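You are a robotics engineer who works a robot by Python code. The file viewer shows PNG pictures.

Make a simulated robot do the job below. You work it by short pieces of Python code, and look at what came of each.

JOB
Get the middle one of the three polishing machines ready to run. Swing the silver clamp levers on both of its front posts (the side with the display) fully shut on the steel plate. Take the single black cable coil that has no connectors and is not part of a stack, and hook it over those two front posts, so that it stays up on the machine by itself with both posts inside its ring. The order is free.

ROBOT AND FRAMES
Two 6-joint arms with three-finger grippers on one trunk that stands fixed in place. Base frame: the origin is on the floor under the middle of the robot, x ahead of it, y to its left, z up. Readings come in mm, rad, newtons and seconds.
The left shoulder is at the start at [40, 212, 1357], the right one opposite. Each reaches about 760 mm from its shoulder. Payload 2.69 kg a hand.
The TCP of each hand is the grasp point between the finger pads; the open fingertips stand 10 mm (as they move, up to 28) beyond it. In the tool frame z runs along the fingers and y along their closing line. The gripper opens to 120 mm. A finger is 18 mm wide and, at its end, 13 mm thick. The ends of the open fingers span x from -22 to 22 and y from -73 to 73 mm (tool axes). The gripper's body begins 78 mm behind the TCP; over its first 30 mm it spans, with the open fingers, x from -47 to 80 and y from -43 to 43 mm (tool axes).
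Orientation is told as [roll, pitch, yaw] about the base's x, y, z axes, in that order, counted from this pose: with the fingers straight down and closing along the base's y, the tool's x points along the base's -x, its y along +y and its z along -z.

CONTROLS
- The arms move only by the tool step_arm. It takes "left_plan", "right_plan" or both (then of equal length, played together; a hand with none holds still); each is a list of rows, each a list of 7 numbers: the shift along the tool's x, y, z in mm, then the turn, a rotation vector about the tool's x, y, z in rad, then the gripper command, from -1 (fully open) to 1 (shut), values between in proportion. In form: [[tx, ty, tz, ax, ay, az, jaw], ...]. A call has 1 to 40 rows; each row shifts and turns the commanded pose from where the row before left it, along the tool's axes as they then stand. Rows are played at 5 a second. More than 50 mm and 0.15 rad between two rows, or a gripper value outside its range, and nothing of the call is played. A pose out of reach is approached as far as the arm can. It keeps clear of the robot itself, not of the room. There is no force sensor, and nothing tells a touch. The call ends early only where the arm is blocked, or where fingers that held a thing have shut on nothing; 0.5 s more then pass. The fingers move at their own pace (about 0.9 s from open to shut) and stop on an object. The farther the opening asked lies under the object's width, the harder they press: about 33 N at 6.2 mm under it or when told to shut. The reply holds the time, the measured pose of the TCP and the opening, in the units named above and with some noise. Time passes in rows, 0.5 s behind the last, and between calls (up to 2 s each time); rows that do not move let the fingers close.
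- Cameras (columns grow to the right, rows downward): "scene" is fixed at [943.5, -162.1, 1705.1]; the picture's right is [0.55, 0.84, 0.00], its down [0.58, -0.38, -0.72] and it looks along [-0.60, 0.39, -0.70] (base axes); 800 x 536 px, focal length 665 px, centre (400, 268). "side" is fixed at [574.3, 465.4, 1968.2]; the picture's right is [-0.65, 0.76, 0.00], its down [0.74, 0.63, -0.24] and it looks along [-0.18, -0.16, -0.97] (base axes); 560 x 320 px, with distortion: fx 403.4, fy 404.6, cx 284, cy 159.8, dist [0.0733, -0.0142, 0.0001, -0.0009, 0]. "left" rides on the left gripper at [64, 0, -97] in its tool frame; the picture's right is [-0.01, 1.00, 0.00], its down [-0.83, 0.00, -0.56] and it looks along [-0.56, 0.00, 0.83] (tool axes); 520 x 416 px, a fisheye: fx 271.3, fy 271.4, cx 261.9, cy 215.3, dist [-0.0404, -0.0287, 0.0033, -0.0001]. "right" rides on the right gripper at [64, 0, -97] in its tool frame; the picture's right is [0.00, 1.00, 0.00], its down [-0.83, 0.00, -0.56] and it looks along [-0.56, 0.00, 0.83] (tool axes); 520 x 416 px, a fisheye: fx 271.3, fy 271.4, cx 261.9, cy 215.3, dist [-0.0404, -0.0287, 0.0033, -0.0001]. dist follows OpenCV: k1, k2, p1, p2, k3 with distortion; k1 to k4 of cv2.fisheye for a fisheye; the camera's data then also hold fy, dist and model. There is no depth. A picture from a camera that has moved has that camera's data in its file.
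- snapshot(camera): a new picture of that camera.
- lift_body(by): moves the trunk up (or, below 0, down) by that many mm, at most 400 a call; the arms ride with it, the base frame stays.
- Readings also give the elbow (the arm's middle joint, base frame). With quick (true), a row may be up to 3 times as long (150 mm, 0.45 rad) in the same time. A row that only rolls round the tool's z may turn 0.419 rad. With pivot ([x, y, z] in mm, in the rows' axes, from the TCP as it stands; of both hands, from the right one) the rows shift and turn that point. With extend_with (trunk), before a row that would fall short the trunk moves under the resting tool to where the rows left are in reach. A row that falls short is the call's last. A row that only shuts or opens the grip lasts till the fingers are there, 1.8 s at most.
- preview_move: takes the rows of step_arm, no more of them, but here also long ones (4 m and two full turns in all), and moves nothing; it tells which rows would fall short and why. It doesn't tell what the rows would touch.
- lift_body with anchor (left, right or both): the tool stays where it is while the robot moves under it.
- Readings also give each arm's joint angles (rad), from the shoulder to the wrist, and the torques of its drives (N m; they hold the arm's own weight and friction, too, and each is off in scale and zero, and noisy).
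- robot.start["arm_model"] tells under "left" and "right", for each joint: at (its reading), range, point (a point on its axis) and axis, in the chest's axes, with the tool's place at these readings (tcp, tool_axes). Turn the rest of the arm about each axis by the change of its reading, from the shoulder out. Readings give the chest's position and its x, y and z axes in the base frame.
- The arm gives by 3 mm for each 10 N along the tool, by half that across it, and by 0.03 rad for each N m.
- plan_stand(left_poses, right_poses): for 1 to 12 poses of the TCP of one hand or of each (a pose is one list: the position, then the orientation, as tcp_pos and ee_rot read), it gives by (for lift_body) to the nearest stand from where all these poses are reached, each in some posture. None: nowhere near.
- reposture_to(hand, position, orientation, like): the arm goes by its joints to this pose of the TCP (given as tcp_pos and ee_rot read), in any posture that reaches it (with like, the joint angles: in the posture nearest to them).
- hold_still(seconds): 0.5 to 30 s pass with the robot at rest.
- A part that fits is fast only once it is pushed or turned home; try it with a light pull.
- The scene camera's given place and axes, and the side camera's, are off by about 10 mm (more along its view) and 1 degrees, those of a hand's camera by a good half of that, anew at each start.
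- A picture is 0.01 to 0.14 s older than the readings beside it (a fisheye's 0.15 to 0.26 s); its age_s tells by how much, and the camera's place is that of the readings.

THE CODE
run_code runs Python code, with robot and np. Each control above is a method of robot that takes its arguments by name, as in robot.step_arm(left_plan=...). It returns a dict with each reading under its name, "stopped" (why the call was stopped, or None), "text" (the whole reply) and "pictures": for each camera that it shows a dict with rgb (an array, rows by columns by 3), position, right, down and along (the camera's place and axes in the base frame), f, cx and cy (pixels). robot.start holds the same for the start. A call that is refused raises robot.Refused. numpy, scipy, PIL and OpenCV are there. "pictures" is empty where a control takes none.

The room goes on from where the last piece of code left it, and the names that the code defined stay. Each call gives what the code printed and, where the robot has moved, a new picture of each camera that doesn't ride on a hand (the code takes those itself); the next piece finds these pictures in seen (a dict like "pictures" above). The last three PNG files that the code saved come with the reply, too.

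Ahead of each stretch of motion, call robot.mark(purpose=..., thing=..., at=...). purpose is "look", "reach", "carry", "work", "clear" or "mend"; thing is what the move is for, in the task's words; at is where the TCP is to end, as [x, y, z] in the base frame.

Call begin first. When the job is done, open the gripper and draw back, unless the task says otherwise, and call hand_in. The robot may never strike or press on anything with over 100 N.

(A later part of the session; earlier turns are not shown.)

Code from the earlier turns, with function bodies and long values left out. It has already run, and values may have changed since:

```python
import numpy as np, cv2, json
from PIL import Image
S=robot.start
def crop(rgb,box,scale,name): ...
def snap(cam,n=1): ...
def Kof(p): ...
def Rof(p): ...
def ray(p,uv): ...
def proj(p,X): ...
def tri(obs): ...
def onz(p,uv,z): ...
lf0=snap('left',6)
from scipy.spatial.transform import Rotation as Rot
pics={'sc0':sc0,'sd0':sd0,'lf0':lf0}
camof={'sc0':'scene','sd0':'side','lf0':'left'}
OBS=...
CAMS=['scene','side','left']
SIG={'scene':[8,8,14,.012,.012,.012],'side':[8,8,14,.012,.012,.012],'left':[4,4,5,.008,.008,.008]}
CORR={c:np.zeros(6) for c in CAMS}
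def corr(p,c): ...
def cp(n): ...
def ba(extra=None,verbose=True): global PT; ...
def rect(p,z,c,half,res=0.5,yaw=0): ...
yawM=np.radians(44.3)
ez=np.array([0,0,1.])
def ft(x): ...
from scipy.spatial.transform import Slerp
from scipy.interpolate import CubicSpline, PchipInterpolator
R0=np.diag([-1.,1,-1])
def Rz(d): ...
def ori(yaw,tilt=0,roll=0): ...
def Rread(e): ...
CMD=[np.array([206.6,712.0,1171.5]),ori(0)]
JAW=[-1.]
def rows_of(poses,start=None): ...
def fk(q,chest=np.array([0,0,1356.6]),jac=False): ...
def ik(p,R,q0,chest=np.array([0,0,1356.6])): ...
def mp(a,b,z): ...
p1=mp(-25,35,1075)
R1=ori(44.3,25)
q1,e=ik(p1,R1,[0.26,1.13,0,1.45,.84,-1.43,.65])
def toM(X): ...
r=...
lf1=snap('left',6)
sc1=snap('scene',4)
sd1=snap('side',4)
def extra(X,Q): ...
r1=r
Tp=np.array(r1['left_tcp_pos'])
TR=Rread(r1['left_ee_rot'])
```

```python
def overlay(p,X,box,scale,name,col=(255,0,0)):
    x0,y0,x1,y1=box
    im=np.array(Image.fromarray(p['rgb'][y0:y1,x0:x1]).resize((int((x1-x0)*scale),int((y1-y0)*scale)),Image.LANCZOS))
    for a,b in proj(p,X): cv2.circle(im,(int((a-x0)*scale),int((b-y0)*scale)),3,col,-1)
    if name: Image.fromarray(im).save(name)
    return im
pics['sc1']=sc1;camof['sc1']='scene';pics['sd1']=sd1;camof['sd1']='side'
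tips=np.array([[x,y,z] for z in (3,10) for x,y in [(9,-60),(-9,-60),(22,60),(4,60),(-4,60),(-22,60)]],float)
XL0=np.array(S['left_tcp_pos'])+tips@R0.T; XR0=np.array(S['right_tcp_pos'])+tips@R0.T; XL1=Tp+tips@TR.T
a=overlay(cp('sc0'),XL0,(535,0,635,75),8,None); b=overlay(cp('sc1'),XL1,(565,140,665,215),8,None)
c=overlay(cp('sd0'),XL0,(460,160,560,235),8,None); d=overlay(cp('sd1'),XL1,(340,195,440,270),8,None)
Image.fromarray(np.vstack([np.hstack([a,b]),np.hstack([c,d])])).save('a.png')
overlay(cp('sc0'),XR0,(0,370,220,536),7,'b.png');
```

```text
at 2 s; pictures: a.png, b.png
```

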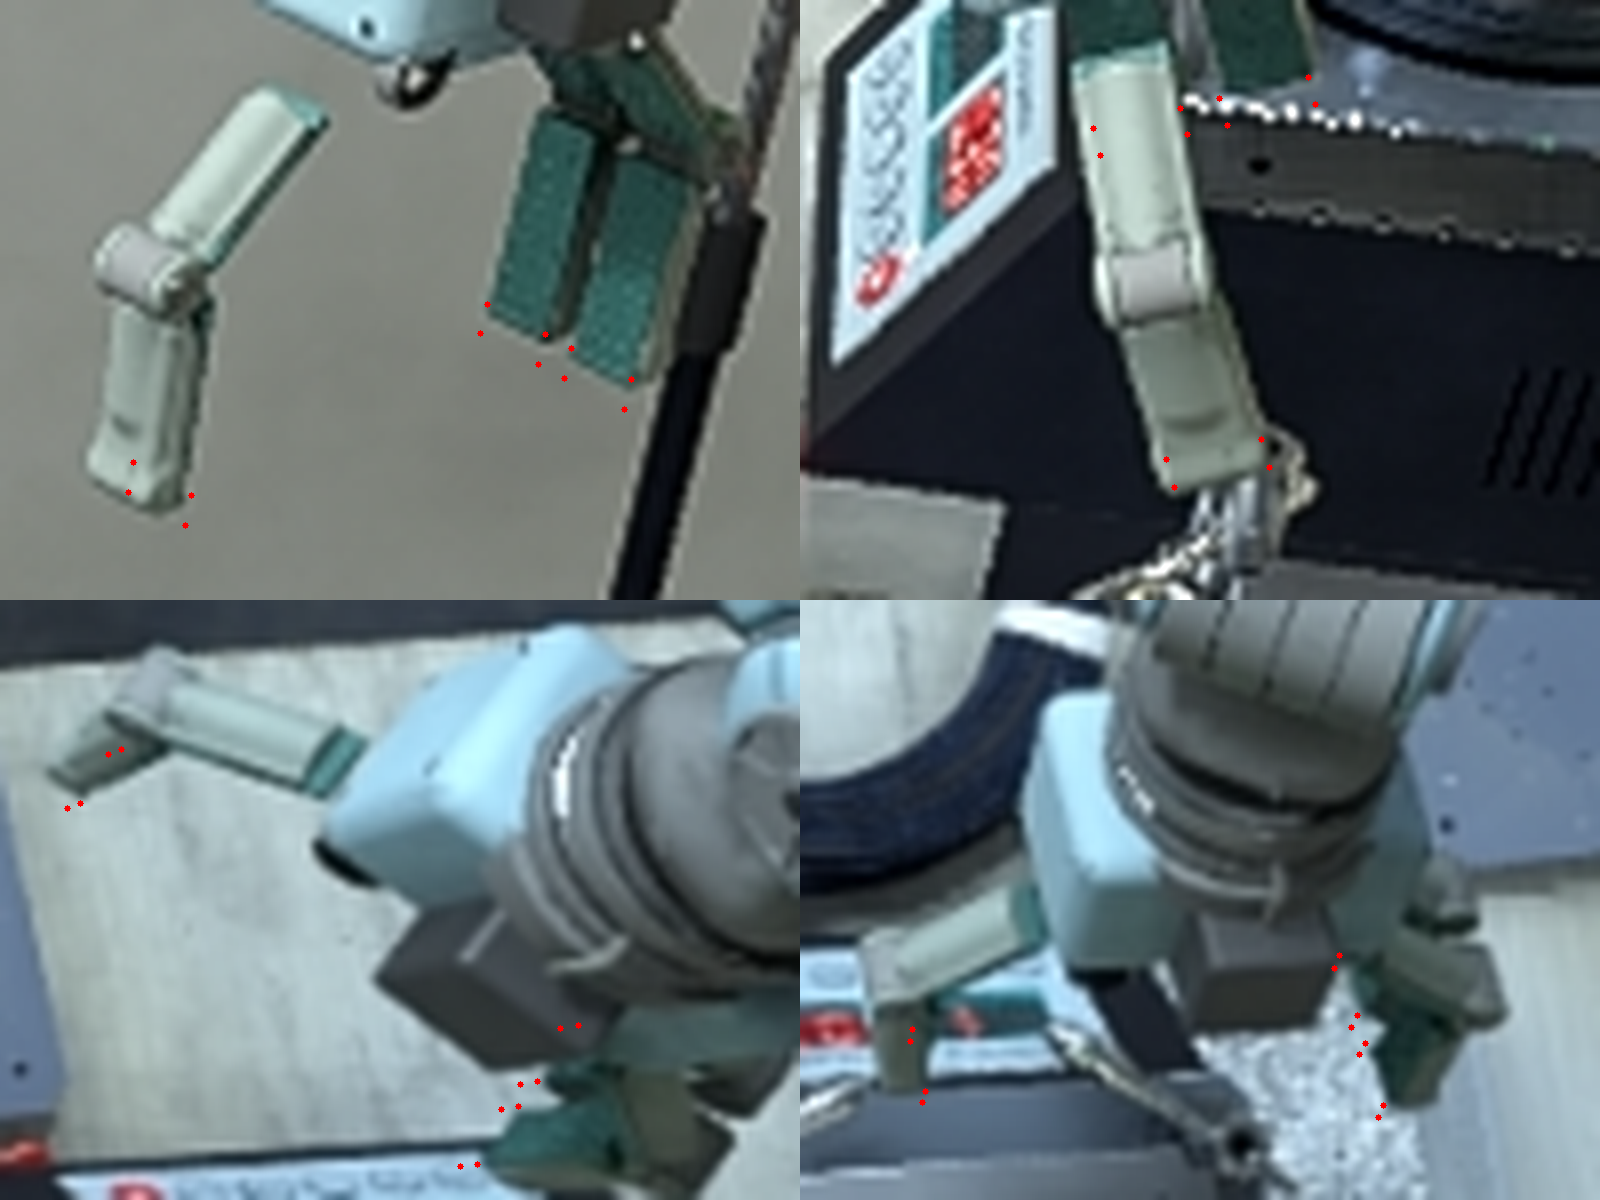

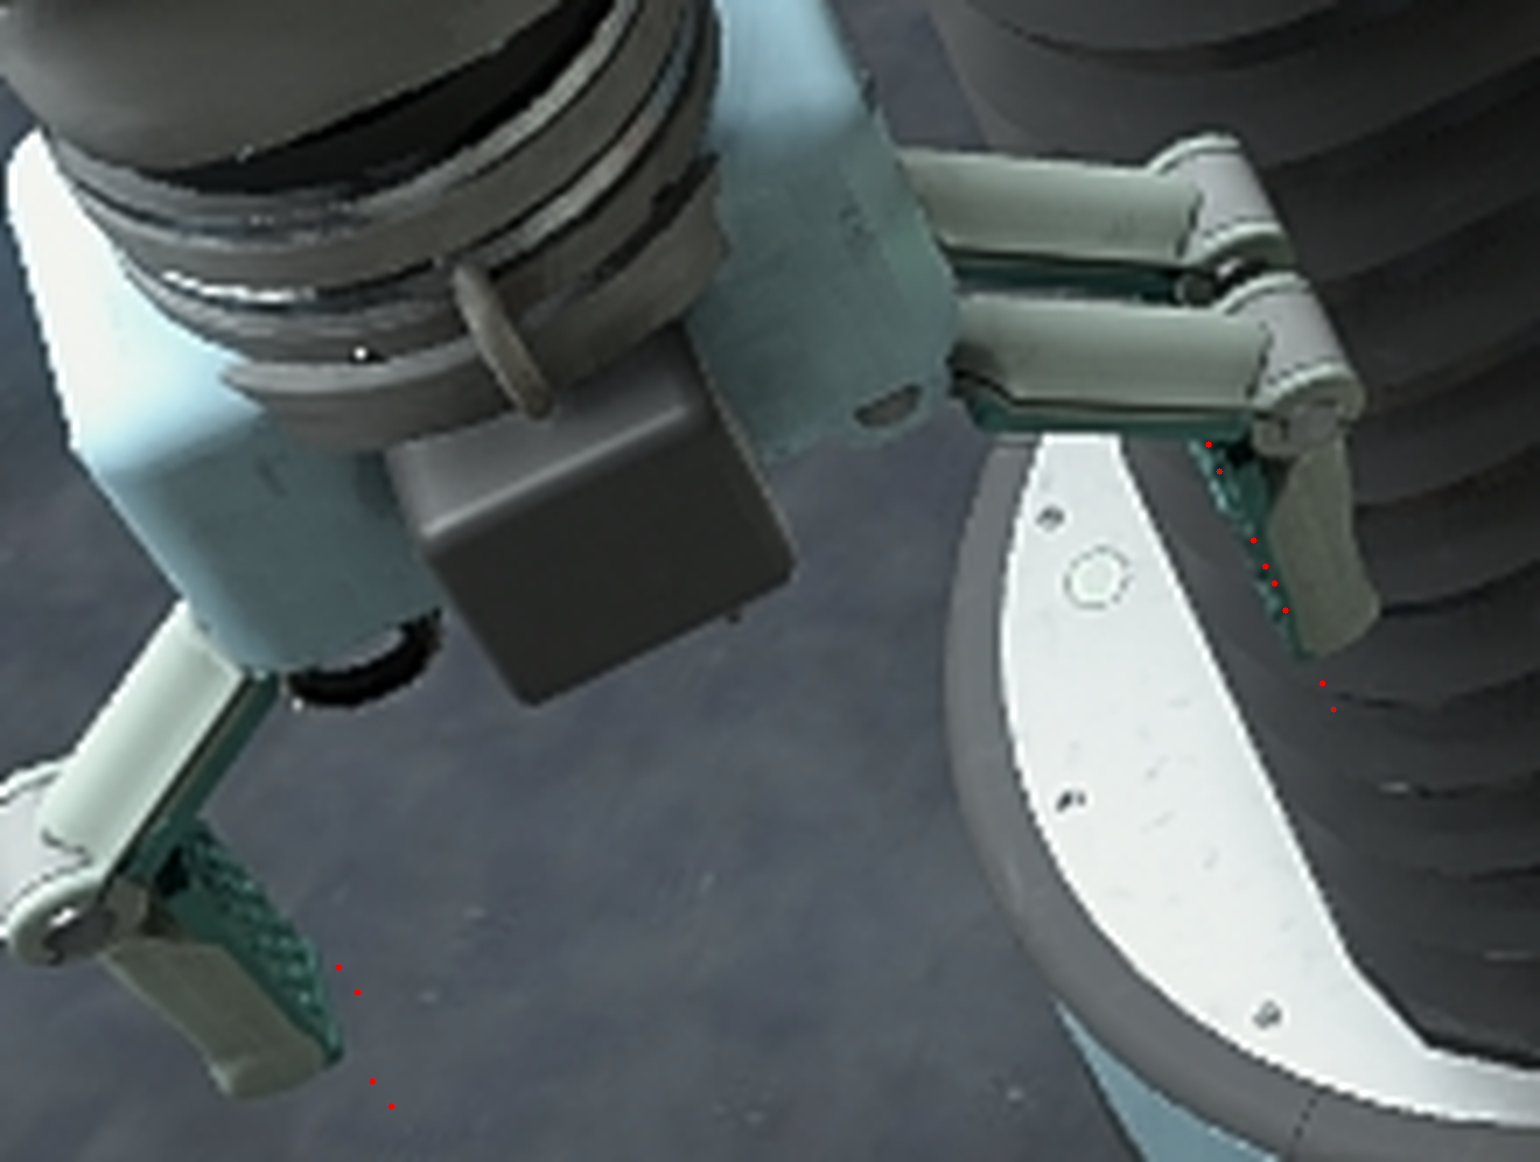

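```python
TL0=(np.array(S['left_tcp_pos']),Rread(S['left_ee_rot']));TR0=(np.array(S['right_tcp_pos']),Rread(S['right_ee_rot']));TL1=(Tp,TR)
# hand pose as the picture's own camera data give it
def handpose(p):
    Rc=Rof(p);U,_,Vt=np.linalg.svd(Rc);Rc=U@Vt
    R=Rc@RCT.T; return np.array(p['position'])-R@PCT,R
RCT=Rot.from_matrix([TL0[1].T@Rof(lf0),TR.T@Rof(lf1)]).mean().as_matrix()
PCT=np.mean([TL0[1].T@(lf0['position']-TL0[0]),TR.T@(lf1['position']-Tp)],0); print(PCT,TL0[1].T@(lf0['position']-TL0[0]))
FO=[('sc0',TL0,22,60,(595.9,39.1)),('sc0',TL0,4,60,(603.4,42.9)),('sc0',TL0,-4,60,(606.1,44.75)),('sc0',TL0,-22,60,(613.75,48.6)),
('sc1',TL1,-22,60,(629,149.4)),('sc1',TL1,-4,60,(617.9,151.6)),('sc0',TR0,-22,60,(186,464.6)),('sc0',TR0,-9,-60,(49.1,520.7)),
('sd0',TL0,-22,60,(520.25,230)),('sd0',TL0,-4,60,(525.9,223.5))]+[('lf1',TL1,x,y,np.array(uv)/3) for x,y,uv in [(8.5,-60,(360,570)),(-8.5,-60,(388,668)),(21.5,60,(1210,474)),(4.5,60,(1186,578)),(-4.5,60,(1172,632)),(-21.5,60,(1148,722))]]
def extra2(X,Q):
    return np.r_[extra(X,Q),np.concatenate([(proj(Q[n],T[0]+T[1]@np.array([x,y,ZT]))[0]-uv)/1.2 for n,T,x,y,uv in FO])]
SIG['left'][2]=9;SIG['scene'][2]=18;SIG['side'][2]=18
for ZT in (3,6,9.5):
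    ba(extra2,False);Q={n:cp(n) for n in pics};e=extra2(PT,Q)
    tot=sum(np.sum(((proj(Q[n],PT[k])[0]-uv)/(1.2 if k[:2] in('ti','ta') else .5))**2) for k in OBS for n,uv in OBS[k].items())
    print(ZT,(e**2).sum(),tot,sum(((CORR[c]/SIG[c])**2).sum() for c in CAMS),[CORR[c][:3] for c in CAMS])
    print({k:PT[k].round(1).tolist() for k in('A','B','hA','hB','tipA','tipB','knot')})
```

```text
[ 62.6   1.5 -96.9] [ 62.4   1.5 -97. ]
3 6.591578807023519 24.570182722115014 8.0861267462566 [array([ 4.1,  5. , -6. ]), array([ 2.2, -3.7, -5.5]), array([0.4, 2.4, 8.4])]
{'A': [515.2, 550.3, 998.7], 'B': [405.3, 663.7, 998.6], 'hA': [516.9, 575.1, 971.9], 'hB': [430.2, 661.2, 971.8], 'tipA': [461.1, 574.0, 975.3], 'tipB': [412.1, 604.7, 978.4], 'knot': [323.5, 438.2, 754.9]}
6 6.1832776554327795 25.25124321007378 8.237634829743637 [array([ 4.4,  3.9, -5.5]), array([ 3.2, -3.7, -2.2]), array([-0.1,  0.5, 10.8])]
{'A': [515.8, 551.5, 996.4], 'B': [405.9, 664.4, 996.3], 'hA': [517.5, 576.3, 969.6], 'hB': [430.9, 662.1, 969.6], 'tipA': [461.8, 575.0, 973.0], 'tipB': [412.9, 605.5, 976.0], 'knot': [324.9, 439.1, 751.5]}
9.5 7.723678703176678 28.68155647774899 10.463784236181112 [array([ 4.9,  2.6, -5. ]), array([ 4.5, -3.6,  1.8]), array([-0.6, -1.7, 13.5])]
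{'A': [516.6, 552.9, 993.8], 'B': [406.7, 665.2, 993.6], 'hA': [518.3, 577.7, 967.0], 'hB': [431.7, 663.0, 966.9], 'tipA': [462.8, 576.2, 970.4], 'tipB': [413.9, 606.5, 973.1], 'knot': [326.7, 440.2, 747.5]}
at 2 s; pictures: none, as the robot has not moved
```

```python
ZT=8;ba(extra2,False)
M=(PT['A']+PT['B'])/2; uu=PT['B']-PT['A'];HALF=np.linalg.norm(uu[:2])/2
yawM=np.arctan2(uu[1],uu[0])-np.pi/2; YM=np.degrees(yawM)
v=np.array([np.cos(yawM),np.sin(yawM),0]); u=np.array([-np.sin(yawM),np.cos(yawM),0])
ZP=PT['hA'][2];ZL=ZP+4.2
print(M,YM,HALF,ZP,{k:toM(PT[k]).round(1).tolist() for k in('tipA','tipB','tailA','tailB','hA','hB')})
print('plate edge',toM(onz(cp('lf1'),(260,115),ZP)),toM(onz(cp('lf1'),(85+900/12,70+628/12),ZP)))
rr=np.arange(9,57.1,1.5); rad=np.interp(rr,[8,20,30,40,48,53,57],[2.5,3,4.5,6,6.6,5.6,3])
def boxes(tip): return [((4,0,tip-48),(22,13,tip)),((-22,0,tip-48),(-4,13,tip)),((-9,-13,tip-48),(9,0,tip))]
def hdir(sg,phi): f=np.radians(phi); return -np.sin(f)*v-sg*np.cos(f)*u, -np.cos(f)*v+sg*np.sin(f)*u
def hgap(sg,phi,p,R,tip):
    X=mp(0,sg*HALF,ZL)+np.outer(rr,hdir(sg,phi)[0]); L=(X-p)@R; D=[]
    for lo,hi in boxes(tip):
        d=np.maximum(np.array(lo)-L,L-np.array(hi)); D.append(np.linalg.norm(np.maximum(d,0),axis=1)+np.minimum(d.max(1),0)-rad)
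    D=np.min(D,0); return D.min(),rr[D.argmin()]
def tippts(p,R,tip):
    return np.array([p+R@np.array([x,y,tip]) for lo,hi in boxes(tip) for x in np.linspace(lo[0],hi[0],19) for y in (lo[1],hi[1])])
def plateclear(p,R,tip,edge=-1):
    X=np.array([toM(x) for x in tippts(p,R,tip)]); return np.min(np.where(X[:,0]>edge,X[:,2]-ZP,np.hypot(edge-X[:,0],np.maximum(X[:,2]-ZP,0))))
def leverpose(sg,phi,tip,clear=0):
    if sg>0:
        rho=PchipInterpolator([30,38,65,90,112,135,160],[48,47,43,49,56,54,50])(phi); tilt=np.interp(phi,[45,110],[25,13]); dep=np.interp(phi,[38,55,100],[6.5,8,18])
    else:
        rho=PchipInterpolator([15,22,45,70,90,135,160],[44,44,42,45,48,54,54])(phi); tilt=np.interp(phi,[30,110],[28,15]); dep=np.interp(phi,[22,40,90],[6,9,18])
    R=ori(YM,tilt); d,n=hdir(sg,phi)
    def at(s):
        c=mp(0,sg*HALF,ZL-dep+22*np.sin(np.radians(tilt)))+rho*d-s*n; return c-R[:,2]*tip
    s=50.
    for i in range(40): s-=(hgap(sg,phi,at(s),R,tip)[0]-clear)
    return at(s),R
q=q1
for sg,f0 in((1,38),(-1,22)):
    for phi,cl in [(f0,4)]+[(f,0) for f in (f0,45,60,75,90,105,120,135,145)]:
        p,R=leverpose(sg,phi,27,cl); q,e=ik(p,R,q)
        print(sg,phi,toM(p),'r',hgap(sg,phi,p,R,27)[1],'plate',round(plateclear(p,R,27),1),q.round(2).tolist(),round(e,1))
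```

```text
[461.3 608.6 994.8] 44.30076771573915 78.64570470411665 968.1258084501071 {'tipA': [-22.3, -24.3, 971.5], 'tipB': [-36.1, 31.6, 974.3], 'tailA': [10.3, -102.2, 971.5], 'tailB': [16.2, 99.2, 971.2], 'hA': [18.6, -62.1, 968.1], 'hB': [16.3, 59.6, 968.0]}
plate edge [  1.9  37.3 968.1] [  2.8 -39.6 968.1]
1 38 [-11.3  19.  999.6] r 49.5 plate 5.9 [0.54, 0.83, 0.0, 0.94, 0.55, -1.24, 0.34] 0.0
1 38 [-14.7  21.6 999.6] r 49.5 plate 7.3 [0.51, 0.85, 0.0, 0.97, 0.57, -1.24, 0.36] 0.0
1 45 [-21.5  24.  999. ] r 52.5 plate 9.6 [0.46, 0.86, 0.0, 1.03, 0.59, -1.25, 0.39] 0.0
1 60 [-34.2  33.7 996.5] r 54.0 plate 11.9 [0.42, 0.9, 0.0, 1.06, 0.65, -1.29, 0.4] 0.0
1 75 [-46.4  46.4 992.7] r 52.5 plate 16.9 [0.38, 0.93, 0.0, 1.07, 0.72, -1.32, 0.39] 0.0
1 90 [-56.8  59.1 988.7] r 48.0 plate 26.9 [0.35, 0.96, 0.0, 1.06, 0.78, -1.34, 0.37] 0.0
1 105 [-65.5  70.1 985.8] r 40.5 plate 36.6 [0.34, 0.98, 0.0, 1.04, 0.82, -1.36, 0.35] 0.0
1 120 [-68.   82.7 985.6] r 45.0 plate 39.5 [0.32, 1.01, 0.0, 1.02, 0.86, -1.36, 0.32] 0.0
1 135 [-65.2  95.9 985.6] r 48.0 plate 36.7 [0.32, 1.02, 0.0, 0.97, 0.88, -1.33, 0.28] 0.0
1 145 [-60.5 104.9 985.6] r 51.0 plate 31.9 [0.35, 1.02, 0.0, 0.91, 0.88, -1.32, 0.22] 0.0
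-1 22 [   0.3  -25.9 1000.5] r 51.0 plate 1.0 [0.64, 0.72, 0.0, 0.9, 0.39, -1.2, 0.37] 0.0
-1 22 [  -3.8  -27.6 1000.5] r 52.5 plate 2.9 [0.61, 0.72, 0.0, 0.94, 0.39, -1.22, 0.39] 0.0
-1 45 [-25.3 -32.9 996.3] r 40.5 plate 8.9 [0.55, 0.73, 0.0, 1.06, 0.42, -1.31, 0.45] 0.0
-1 60 [-36.4 -36.4 993.2] r 48.0 plate 10.0 [0.54, 0.72, 0.0, 1.08, 0.44, -1.36, 0.46] 0.0
-1 75 [-48.2 -46.4 990.1] r 52.5 plate 17.7 [0.55, 0.7, 0.0, 1.1, 0.43, -1.41, 0.47] 0.0
-1 90 [-56.5 -59.  986.9] r 48.0 plate 26.1 [0.58, 0.67, 0.0, 1.08, 0.41, -1.46, 0.47] 0.0
-1 105 [-61.5 -71.7 986.3] r 48.0 plate 32.0 [0.63, 0.63, 0.0, 1.03, 0.39, -1.49, 0.45] 0.0
-1 120 [-62.7 -87.9 986.1] r 52.5 plate 33.5 [0.67, 0.59, 0.0, 0.99, 0.34, -1.5, 0.45] 0.0
-1 135 [ -59.2 -102.8  986.1] r 40.5 plate 30.0 [0.73, 0.55, 0.0, 0.92, 0.3, -1.48, 0.44] 0.0
-1 145 [ -56.2 -110.1  986.1] r 43.5 plate 27.0 [0.76, 0.54, 0.0, 0.87, 0.27, -1.46, 0.43] 0.0
at 2 s; pictures: none, as the robot has not moved
```

```python
LOG=[]
def path(way,n,jaw=None,ease=True):
    """smooth path from the commanded pose through way=[(p,R),...] in n rows"""
    ps=np.array([CMD[0]]+[w[0] for w in way]);Rs=Rot.from_matrix([CMD[1]]+[w[1] for w in way])
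    s=np.r_[0,np.cumsum(np.linalg.norm(np.diff(ps,axis=0),axis=1)+100*(Rs[:-1].inv()*Rs[1:]).magnitude())];s/=s[-1]
    t=np.arange(1,n+1)/n
    if ease: t=0.35*t+0.65*(1-np.cos(np.pi*t))/2
    t=np.clip(t,0,1);Pp=PchipInterpolator(s,ps)(t);Q=Slerp(s,Rs)(t).as_matrix()
    J=[JAW[0]]*n if jaw is None else (list(jaw) if np.ndim(jaw) else [jaw]*n)
    return list(zip(Pp,Q,J))
def run(poses):
    r=robot.step_arm(left_plan=rows_of(poses)); CMD[:]=poses[-1][:2]; JAW[0]=poses[-1][2]; LOG.append(r)
    p=np.array(r['left_tcp_pos']);R=Rread(r['left_ee_rot'])
    print('t',r['time_s'],'stopped',r['stopped'],'tcpM',toM(p),'err',toM(p)-toM(CMD[0]),'rot err',Rot.from_matrix(CMD[1].T@R).as_rotvec().round(3).tolist(),'gap',r['left_finger_gap'],'tau',r['left_joint torques'],'chest z',r['chest position'][2])
    if r['stopped']: print(r['text'])
    return r
def look(name,n=4):
    for k,c in(('lf','left'),('sc','scene'),('sd','side')): pics[k+name]=snap(c,n);camof[k+name]=c
def fl(p): return [round(float(x),1) for x in p]
pB,RB=leverpose(1,38,27,5)
robot.mark(purpose="reach",thing="silver clamp lever on the left front post of the middle polishing machine",at=fl(pB))
r=run(path([(pB+20*ez,RB)],5,jaw=1));look('2')
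overlay(cp('lf2'),tippts(*handpose(pics['lf2']),27)[[0,1,36,37,38,39,74,75,76,77,112,113]],(60,40,460,360),3.5,'a.png')
overlay(cp('sc2'),tippts(*handpose(pics['lf2']),27)[[0,1,36,37,38,39,74,75,76,77,112,113]],(560,140,680,290),8,'b.png');
```

```text
t 3.3 stopped None tcpM [  -9.9   19.6 1018.6] err [ 0.6  1.3 -1. ] rot err [-0.002, 0.006, 0.002] gap 0.0 tau [9.52, 10.82, 0.43, 4.36, -0.15, 0.64, -0.02] chest z 1356.6
at 3 s; pictures: scene, side, a.png, b.png
```

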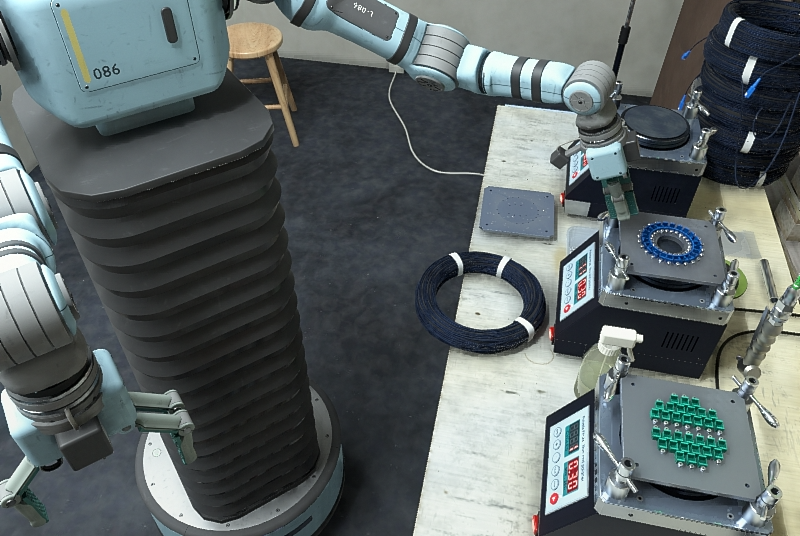

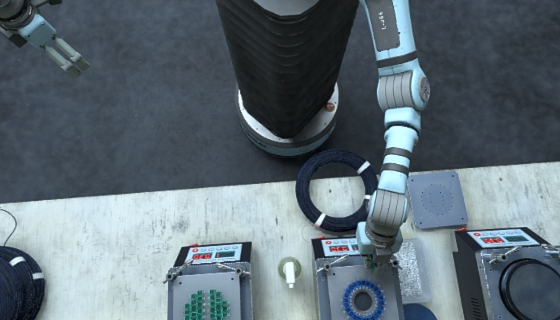

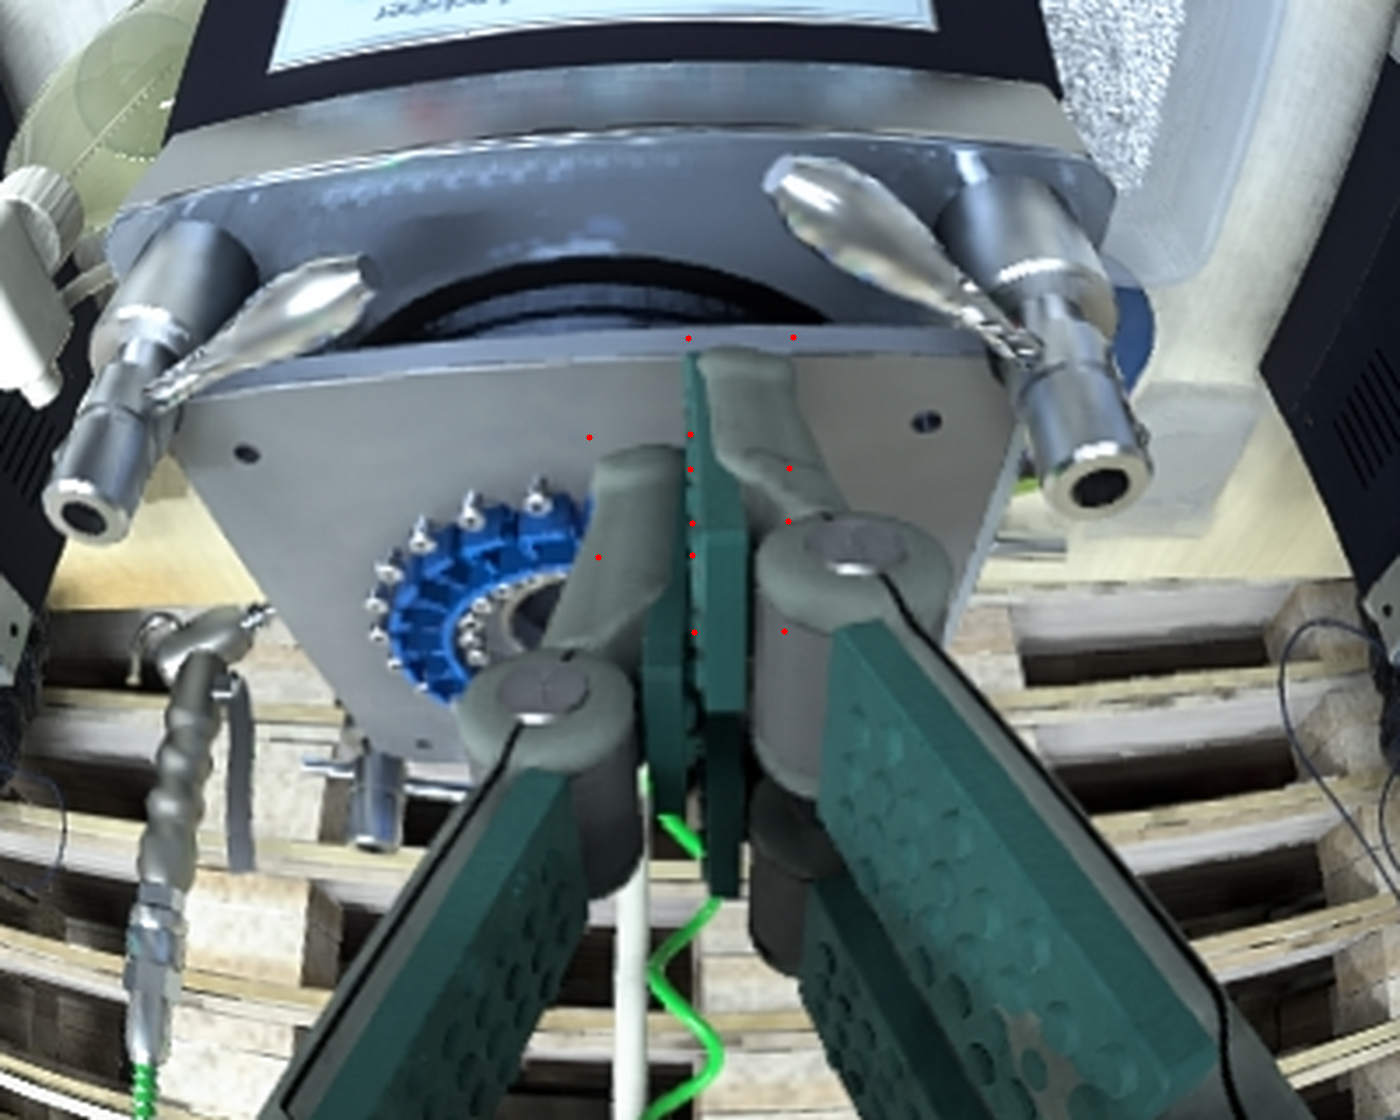

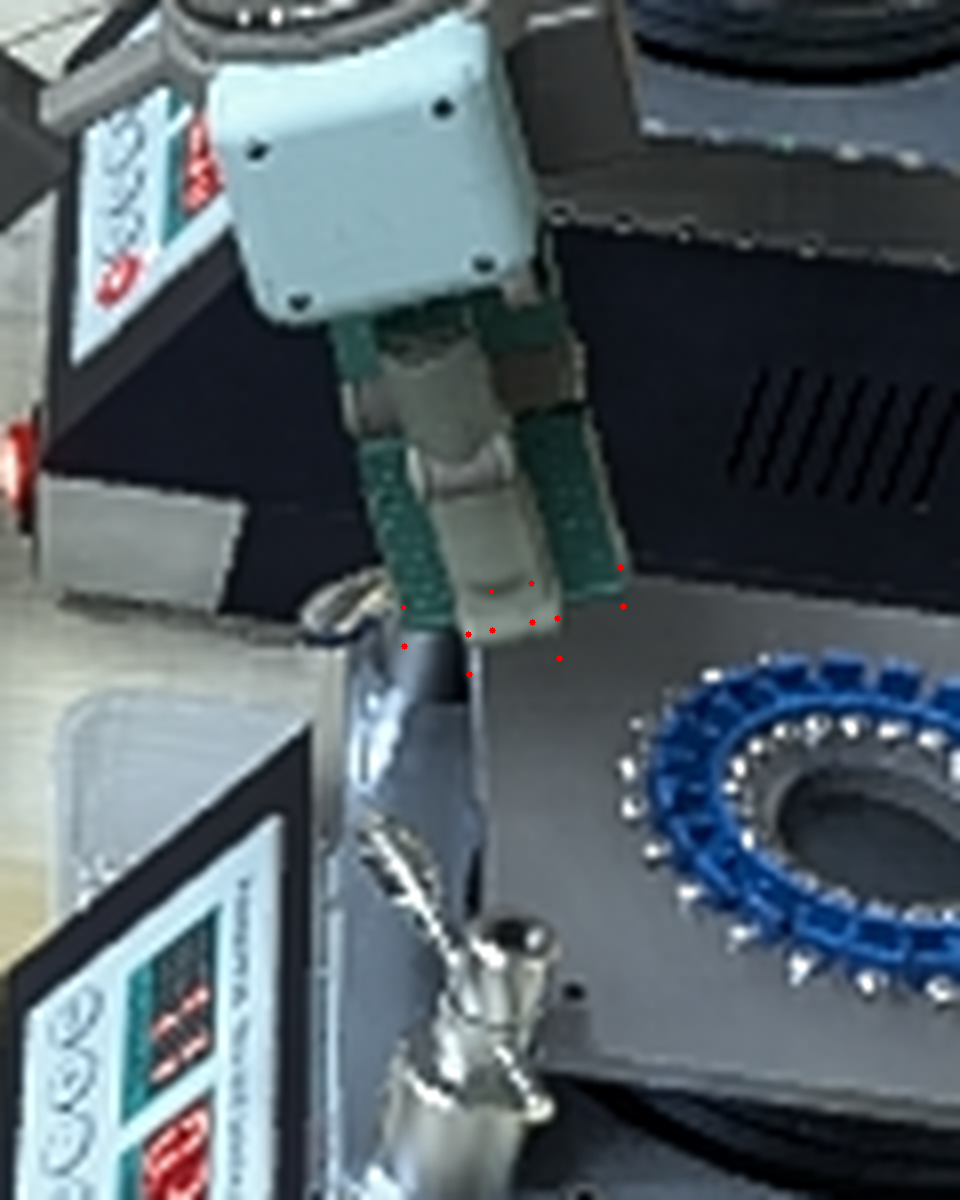

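```python
new={'A':(83.4,188),'B':(374.3,178.9),'hA':(130.6,169.7),'hB':(324.6,160.6),'tipB':(280.6,90),'tipA':(165.1,117.7),'hD':(181.1,252.6)}
for k,uv in new.items(): print(k,proj(cp('lf2'),PT[k])[0]-uv);OBS[k]['lf2']=uv
ba(extra2,False)
print(CORR['left'][:3],{k:toM(PT[k]).round(1).tolist() for k in('A','B','tipA','tipB','tailA','tailB','hA','hB','knot')})
hp,hR=handpose(pics['lf2'])
for n,uv,ax,val in [('lf2',(60+687/3.5,40+352/3.5),0,21.5),('lf2',(60+680/3.5,40+446/3.5),0,8.5),('sc2',(560+621/8,140+596/8),1,0),('sc2',(560+398/8,140+630/8),1,0)]:
    o,d=ray(cp(n),uv);o=hR.T@(o-hp);d=hR.T@d;print(n,o+d*(val-o[ax])/d[ax])
```

```text
A [0.2 1.6]
B [5.8 2. ]
hA [-0.   1.8]
hB [4.7 1.5]
tipB [ 8.3 -0.2]
tipA [ 3.2 -0.5]
hD [0.6 2.5]
[ 0.2 -0.3 11.8] {'A': [0.1, -79.7, 993.8], 'B': [0.3, 77.8, 993.5], 'tipA': [-22.5, -25.6, 971.5], 'tipB': [-35.5, 29.5, 972.8], 'tailA': [10.3, -103.0, 970.8], 'tailB': [16.0, 99.3, 970.4], 'hA': [18.5, -62.8, 966.7], 'hB': [16.4, 58.4, 966.7], 'knot': [-216.3, -26.6, 748.6]}
lf2 [21.5  0.1 23.4]
lf2 [ 8.5 -1.  24.6]
sc2 [-21.7   0.   25.5]
sc2 [22.8  0.  23.6]
at 3 s; pictures: none, as the robot has not moved
```

```python
M=(PT['A']+PT['B'])/2;ZP=966.7;ZL=ZP+4.8;TIP=24.5
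pB,RB=leverpose(1,37,TIP,5)
robot.mark(purpose="work",thing="silver clamp lever on the left front post: swing it shut on the steel plate",at=fl(leverpose(1,135,TIP)[0]))
poses=path([(pB,RB)],3,ease=False)+[(*leverpose(1,f,TIP),1) for f in (39,46,51)]
r=run(poses);look('3')
def levermarks(sg,phis=(45,60,75,90,105,120,135,150)): return np.array([mp(0,sg*HALF,ZL+.7)+59.5*hdir(sg,f)[0] for f in phis]+[PT['A'],PT['B'],PT['hA'],PT['hB']])
overlay(cp('lf3'),levermarks(1),(60,20,520,340),3,'a.png');
```

```text
t 4.9 stopped None tcpM [-24.5  26.8 995.7] err [ 1.2 -0.3  0.5] rot err [-0.001, -0.003, 0.0] gap 0.0 tau [8.54, 12.74, -0.24, 3.45, -0.15, 0.37, 0.03] chest z 1356.6
at 5 s; pictures: scene, side, a.png
```

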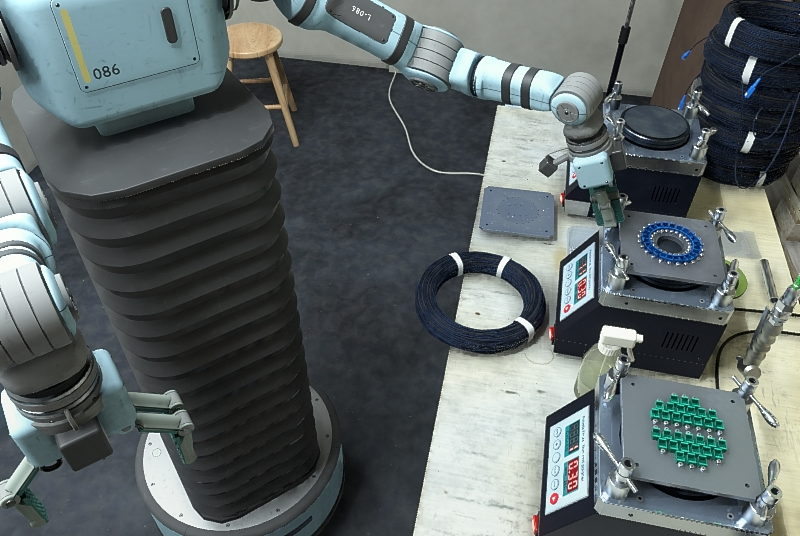

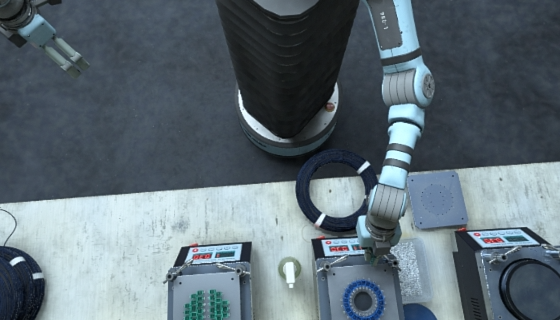

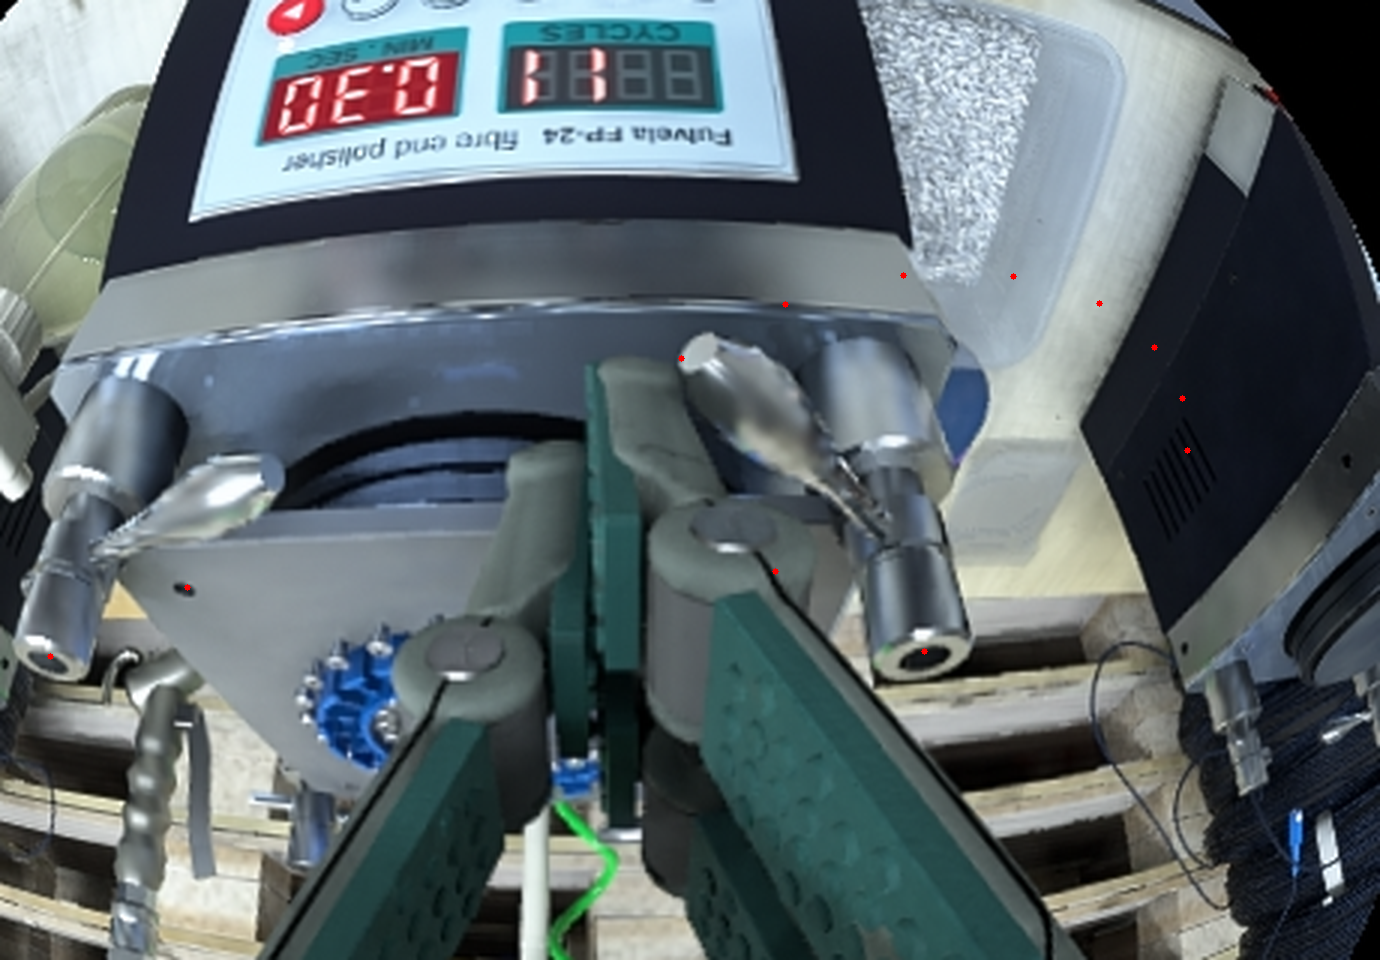

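```python
r=run([(*leverpose(1,f,TIP),1) for f in (58,68,79,90,100,109,115)]);look('4')
overlay(cp('lf4'),levermarks(1),(60,20,520,340),3,'a.png')
a=overlay(cp('sc4'),levermarks(1),(570,165,660,245),9,None);b=overlay(cp('sd4'),levermarks(1),(345,215,435,295),9,None)
Image.fromarray(np.hstack([a,b])).save('b.png')
```

```text
t 6.6 stopped None tcpM [-66.7  78.6 981.5] err [ 0.7  0.2 -0.8] rot err [0.003, -0.001, -0.001] gap 0.0 tau [8.06, 13.5, -0.02, 2.88, -0.35, 0.31, -0.01] chest z 1356.6
at 7 s; pictures: scene, side, a.png, b.png
```

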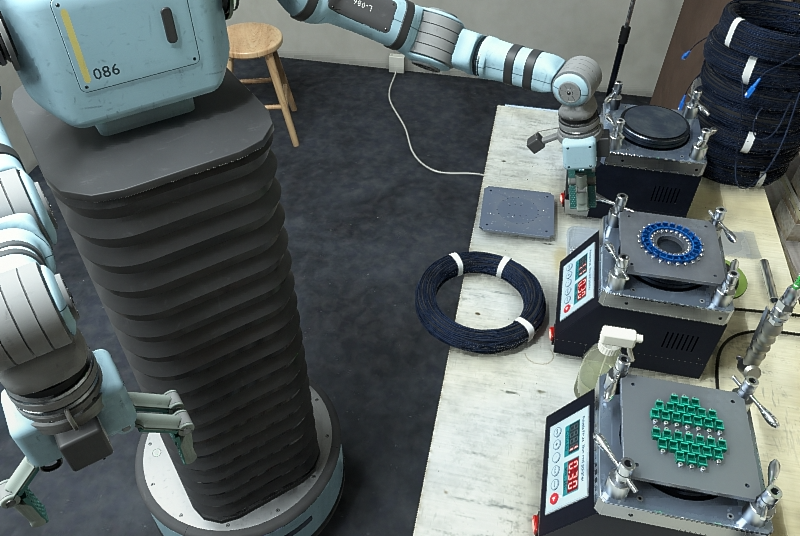

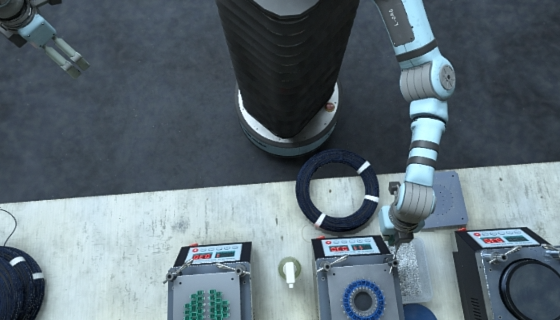

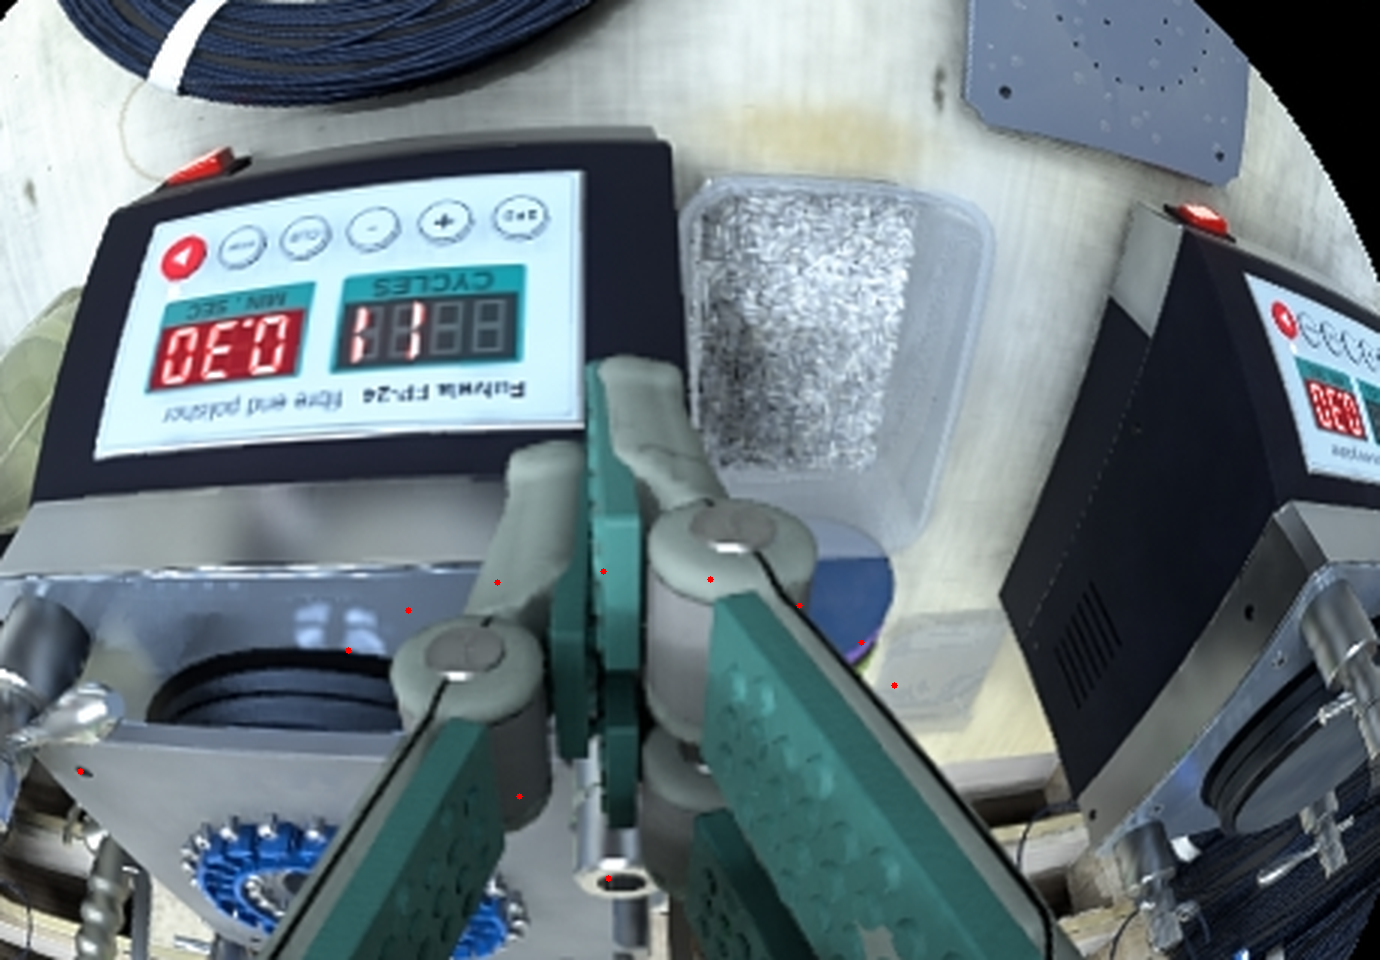

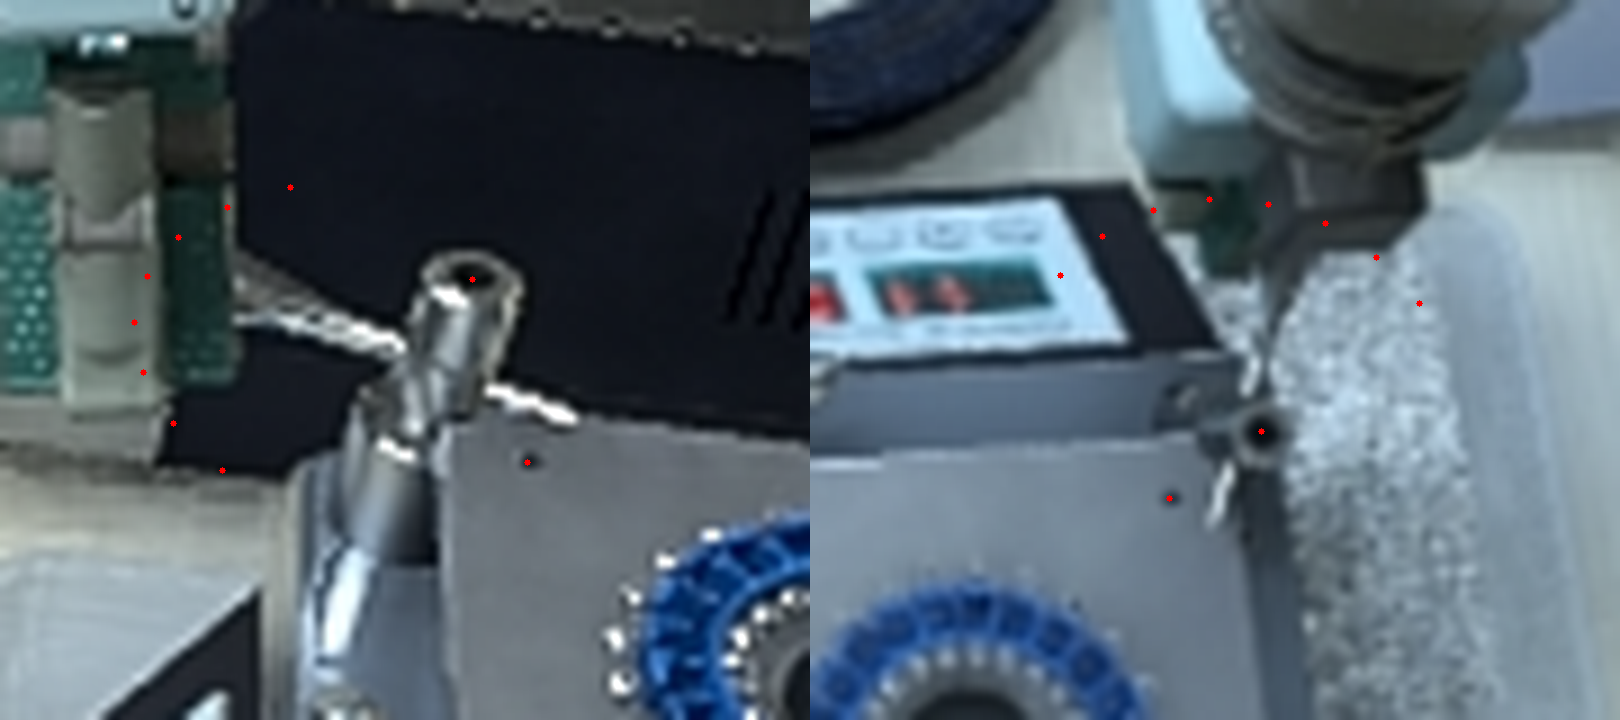

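```python
def toeview(name,sg,z=None):
    ims=[]
    for c in('sc','sd'):
        p=cp(c+name);k='B' if sg>0 else 'A'
        p=dict(p);d=np.mean([np.array(OBS[kk][c+'0'])-proj(p,PT[kk])[0] for kk in(k,'h'+k)],0);p['cx']+=d[0];p['cy']+=d[1]
        im=rect(p,ZL,PT[k],65,0.2,yawM)
        for f in range(90,166,15):
            dd=hdir(sg,f)[0]
            for r0,r1 in((-31,-37),(61,65)):
                cv2.line(im,tuple(int(325-5*r0*(dd@w)) for w in(u,v)),tuple(int(325-5*r1*(dd@w)) for w in(u,v)),(255,0,0) if f!=135 else (0,255,0),1)
        cv2.circle(im,(325,325),2,(255,0,0),-1);ims.append(im)
    return np.hstack(ims)
r=run([(*leverpose(1,f,TIP),1) for f in (122,129,135)]);look('5')
Image.fromarray(np.vstack([toeview('4',1),toeview('5',1)])).save('a.png')
```

```text
t 7.6 stopped None tcpM [-65.7  96.2 981.8] err [-1.1  0.3 -0.5] rot err [0.003, -0.001, -0.001] gap 0.0 tau [7.74, 14.32, -0.2, 2.31, -0.34, 0.43, -0.06] chest z 1356.6
at 8 s; pictures: scene, side, a.png
```

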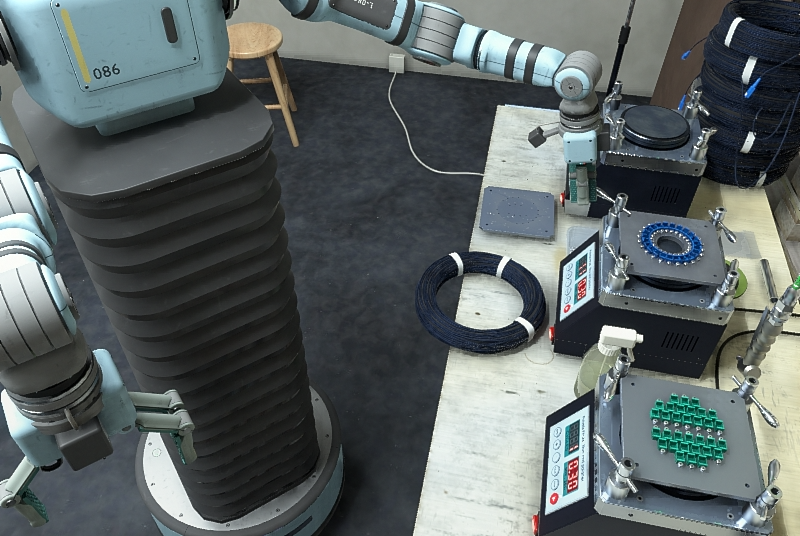

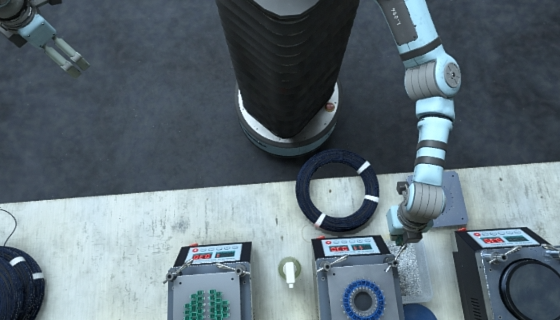

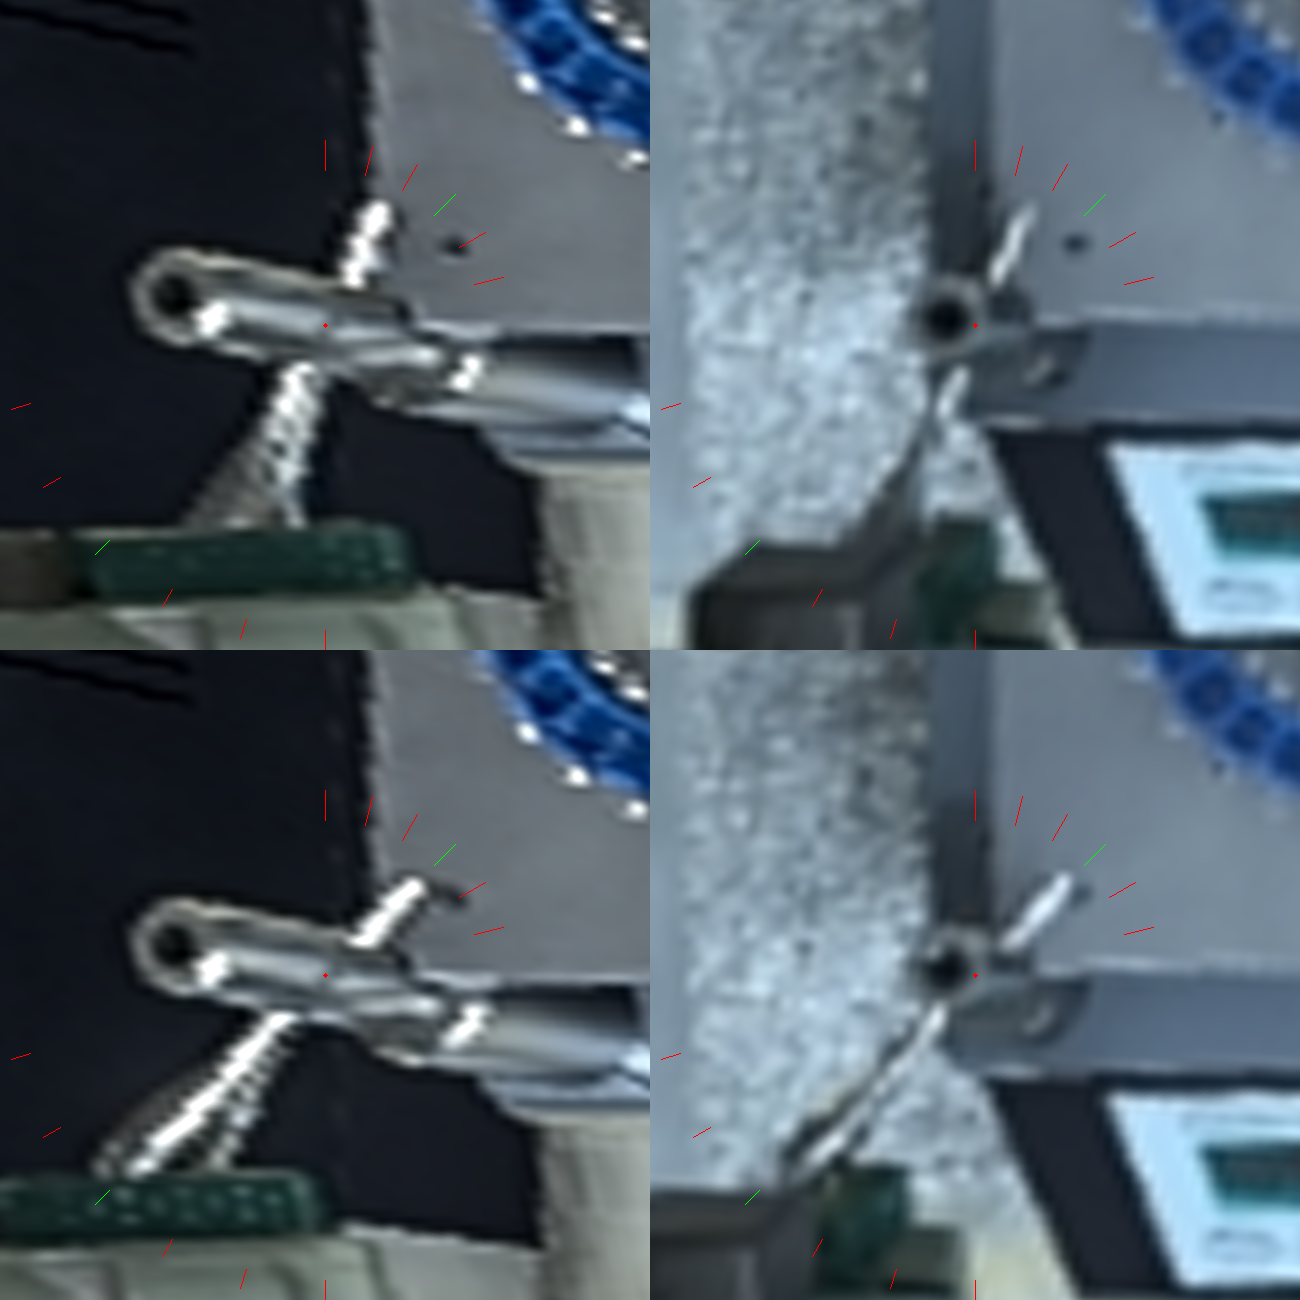

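```python
r=run([(*leverpose(1,f,TIP),1) for f in (140,144)]);look('6')
Image.fromarray(np.vstack([toeview('5',1),toeview('6',1)])).save('a.png')
overlay(cp('lf6'),levermarks(1),(160,100,460,360),4,'b.png');
```

```text
t 8.4 stopped None tcpM [-63.   99.1 981.5] err [-2.5 -4.9 -0.8] rot err [0.008, 0.002, 0.001] gap 0.0 tau [7.53, 19.48, 0.04, 0.99, -2.32, 1.31, 0.17] chest z 1356.4
at 8 s; pictures: scene, side, a.png, b.png
```

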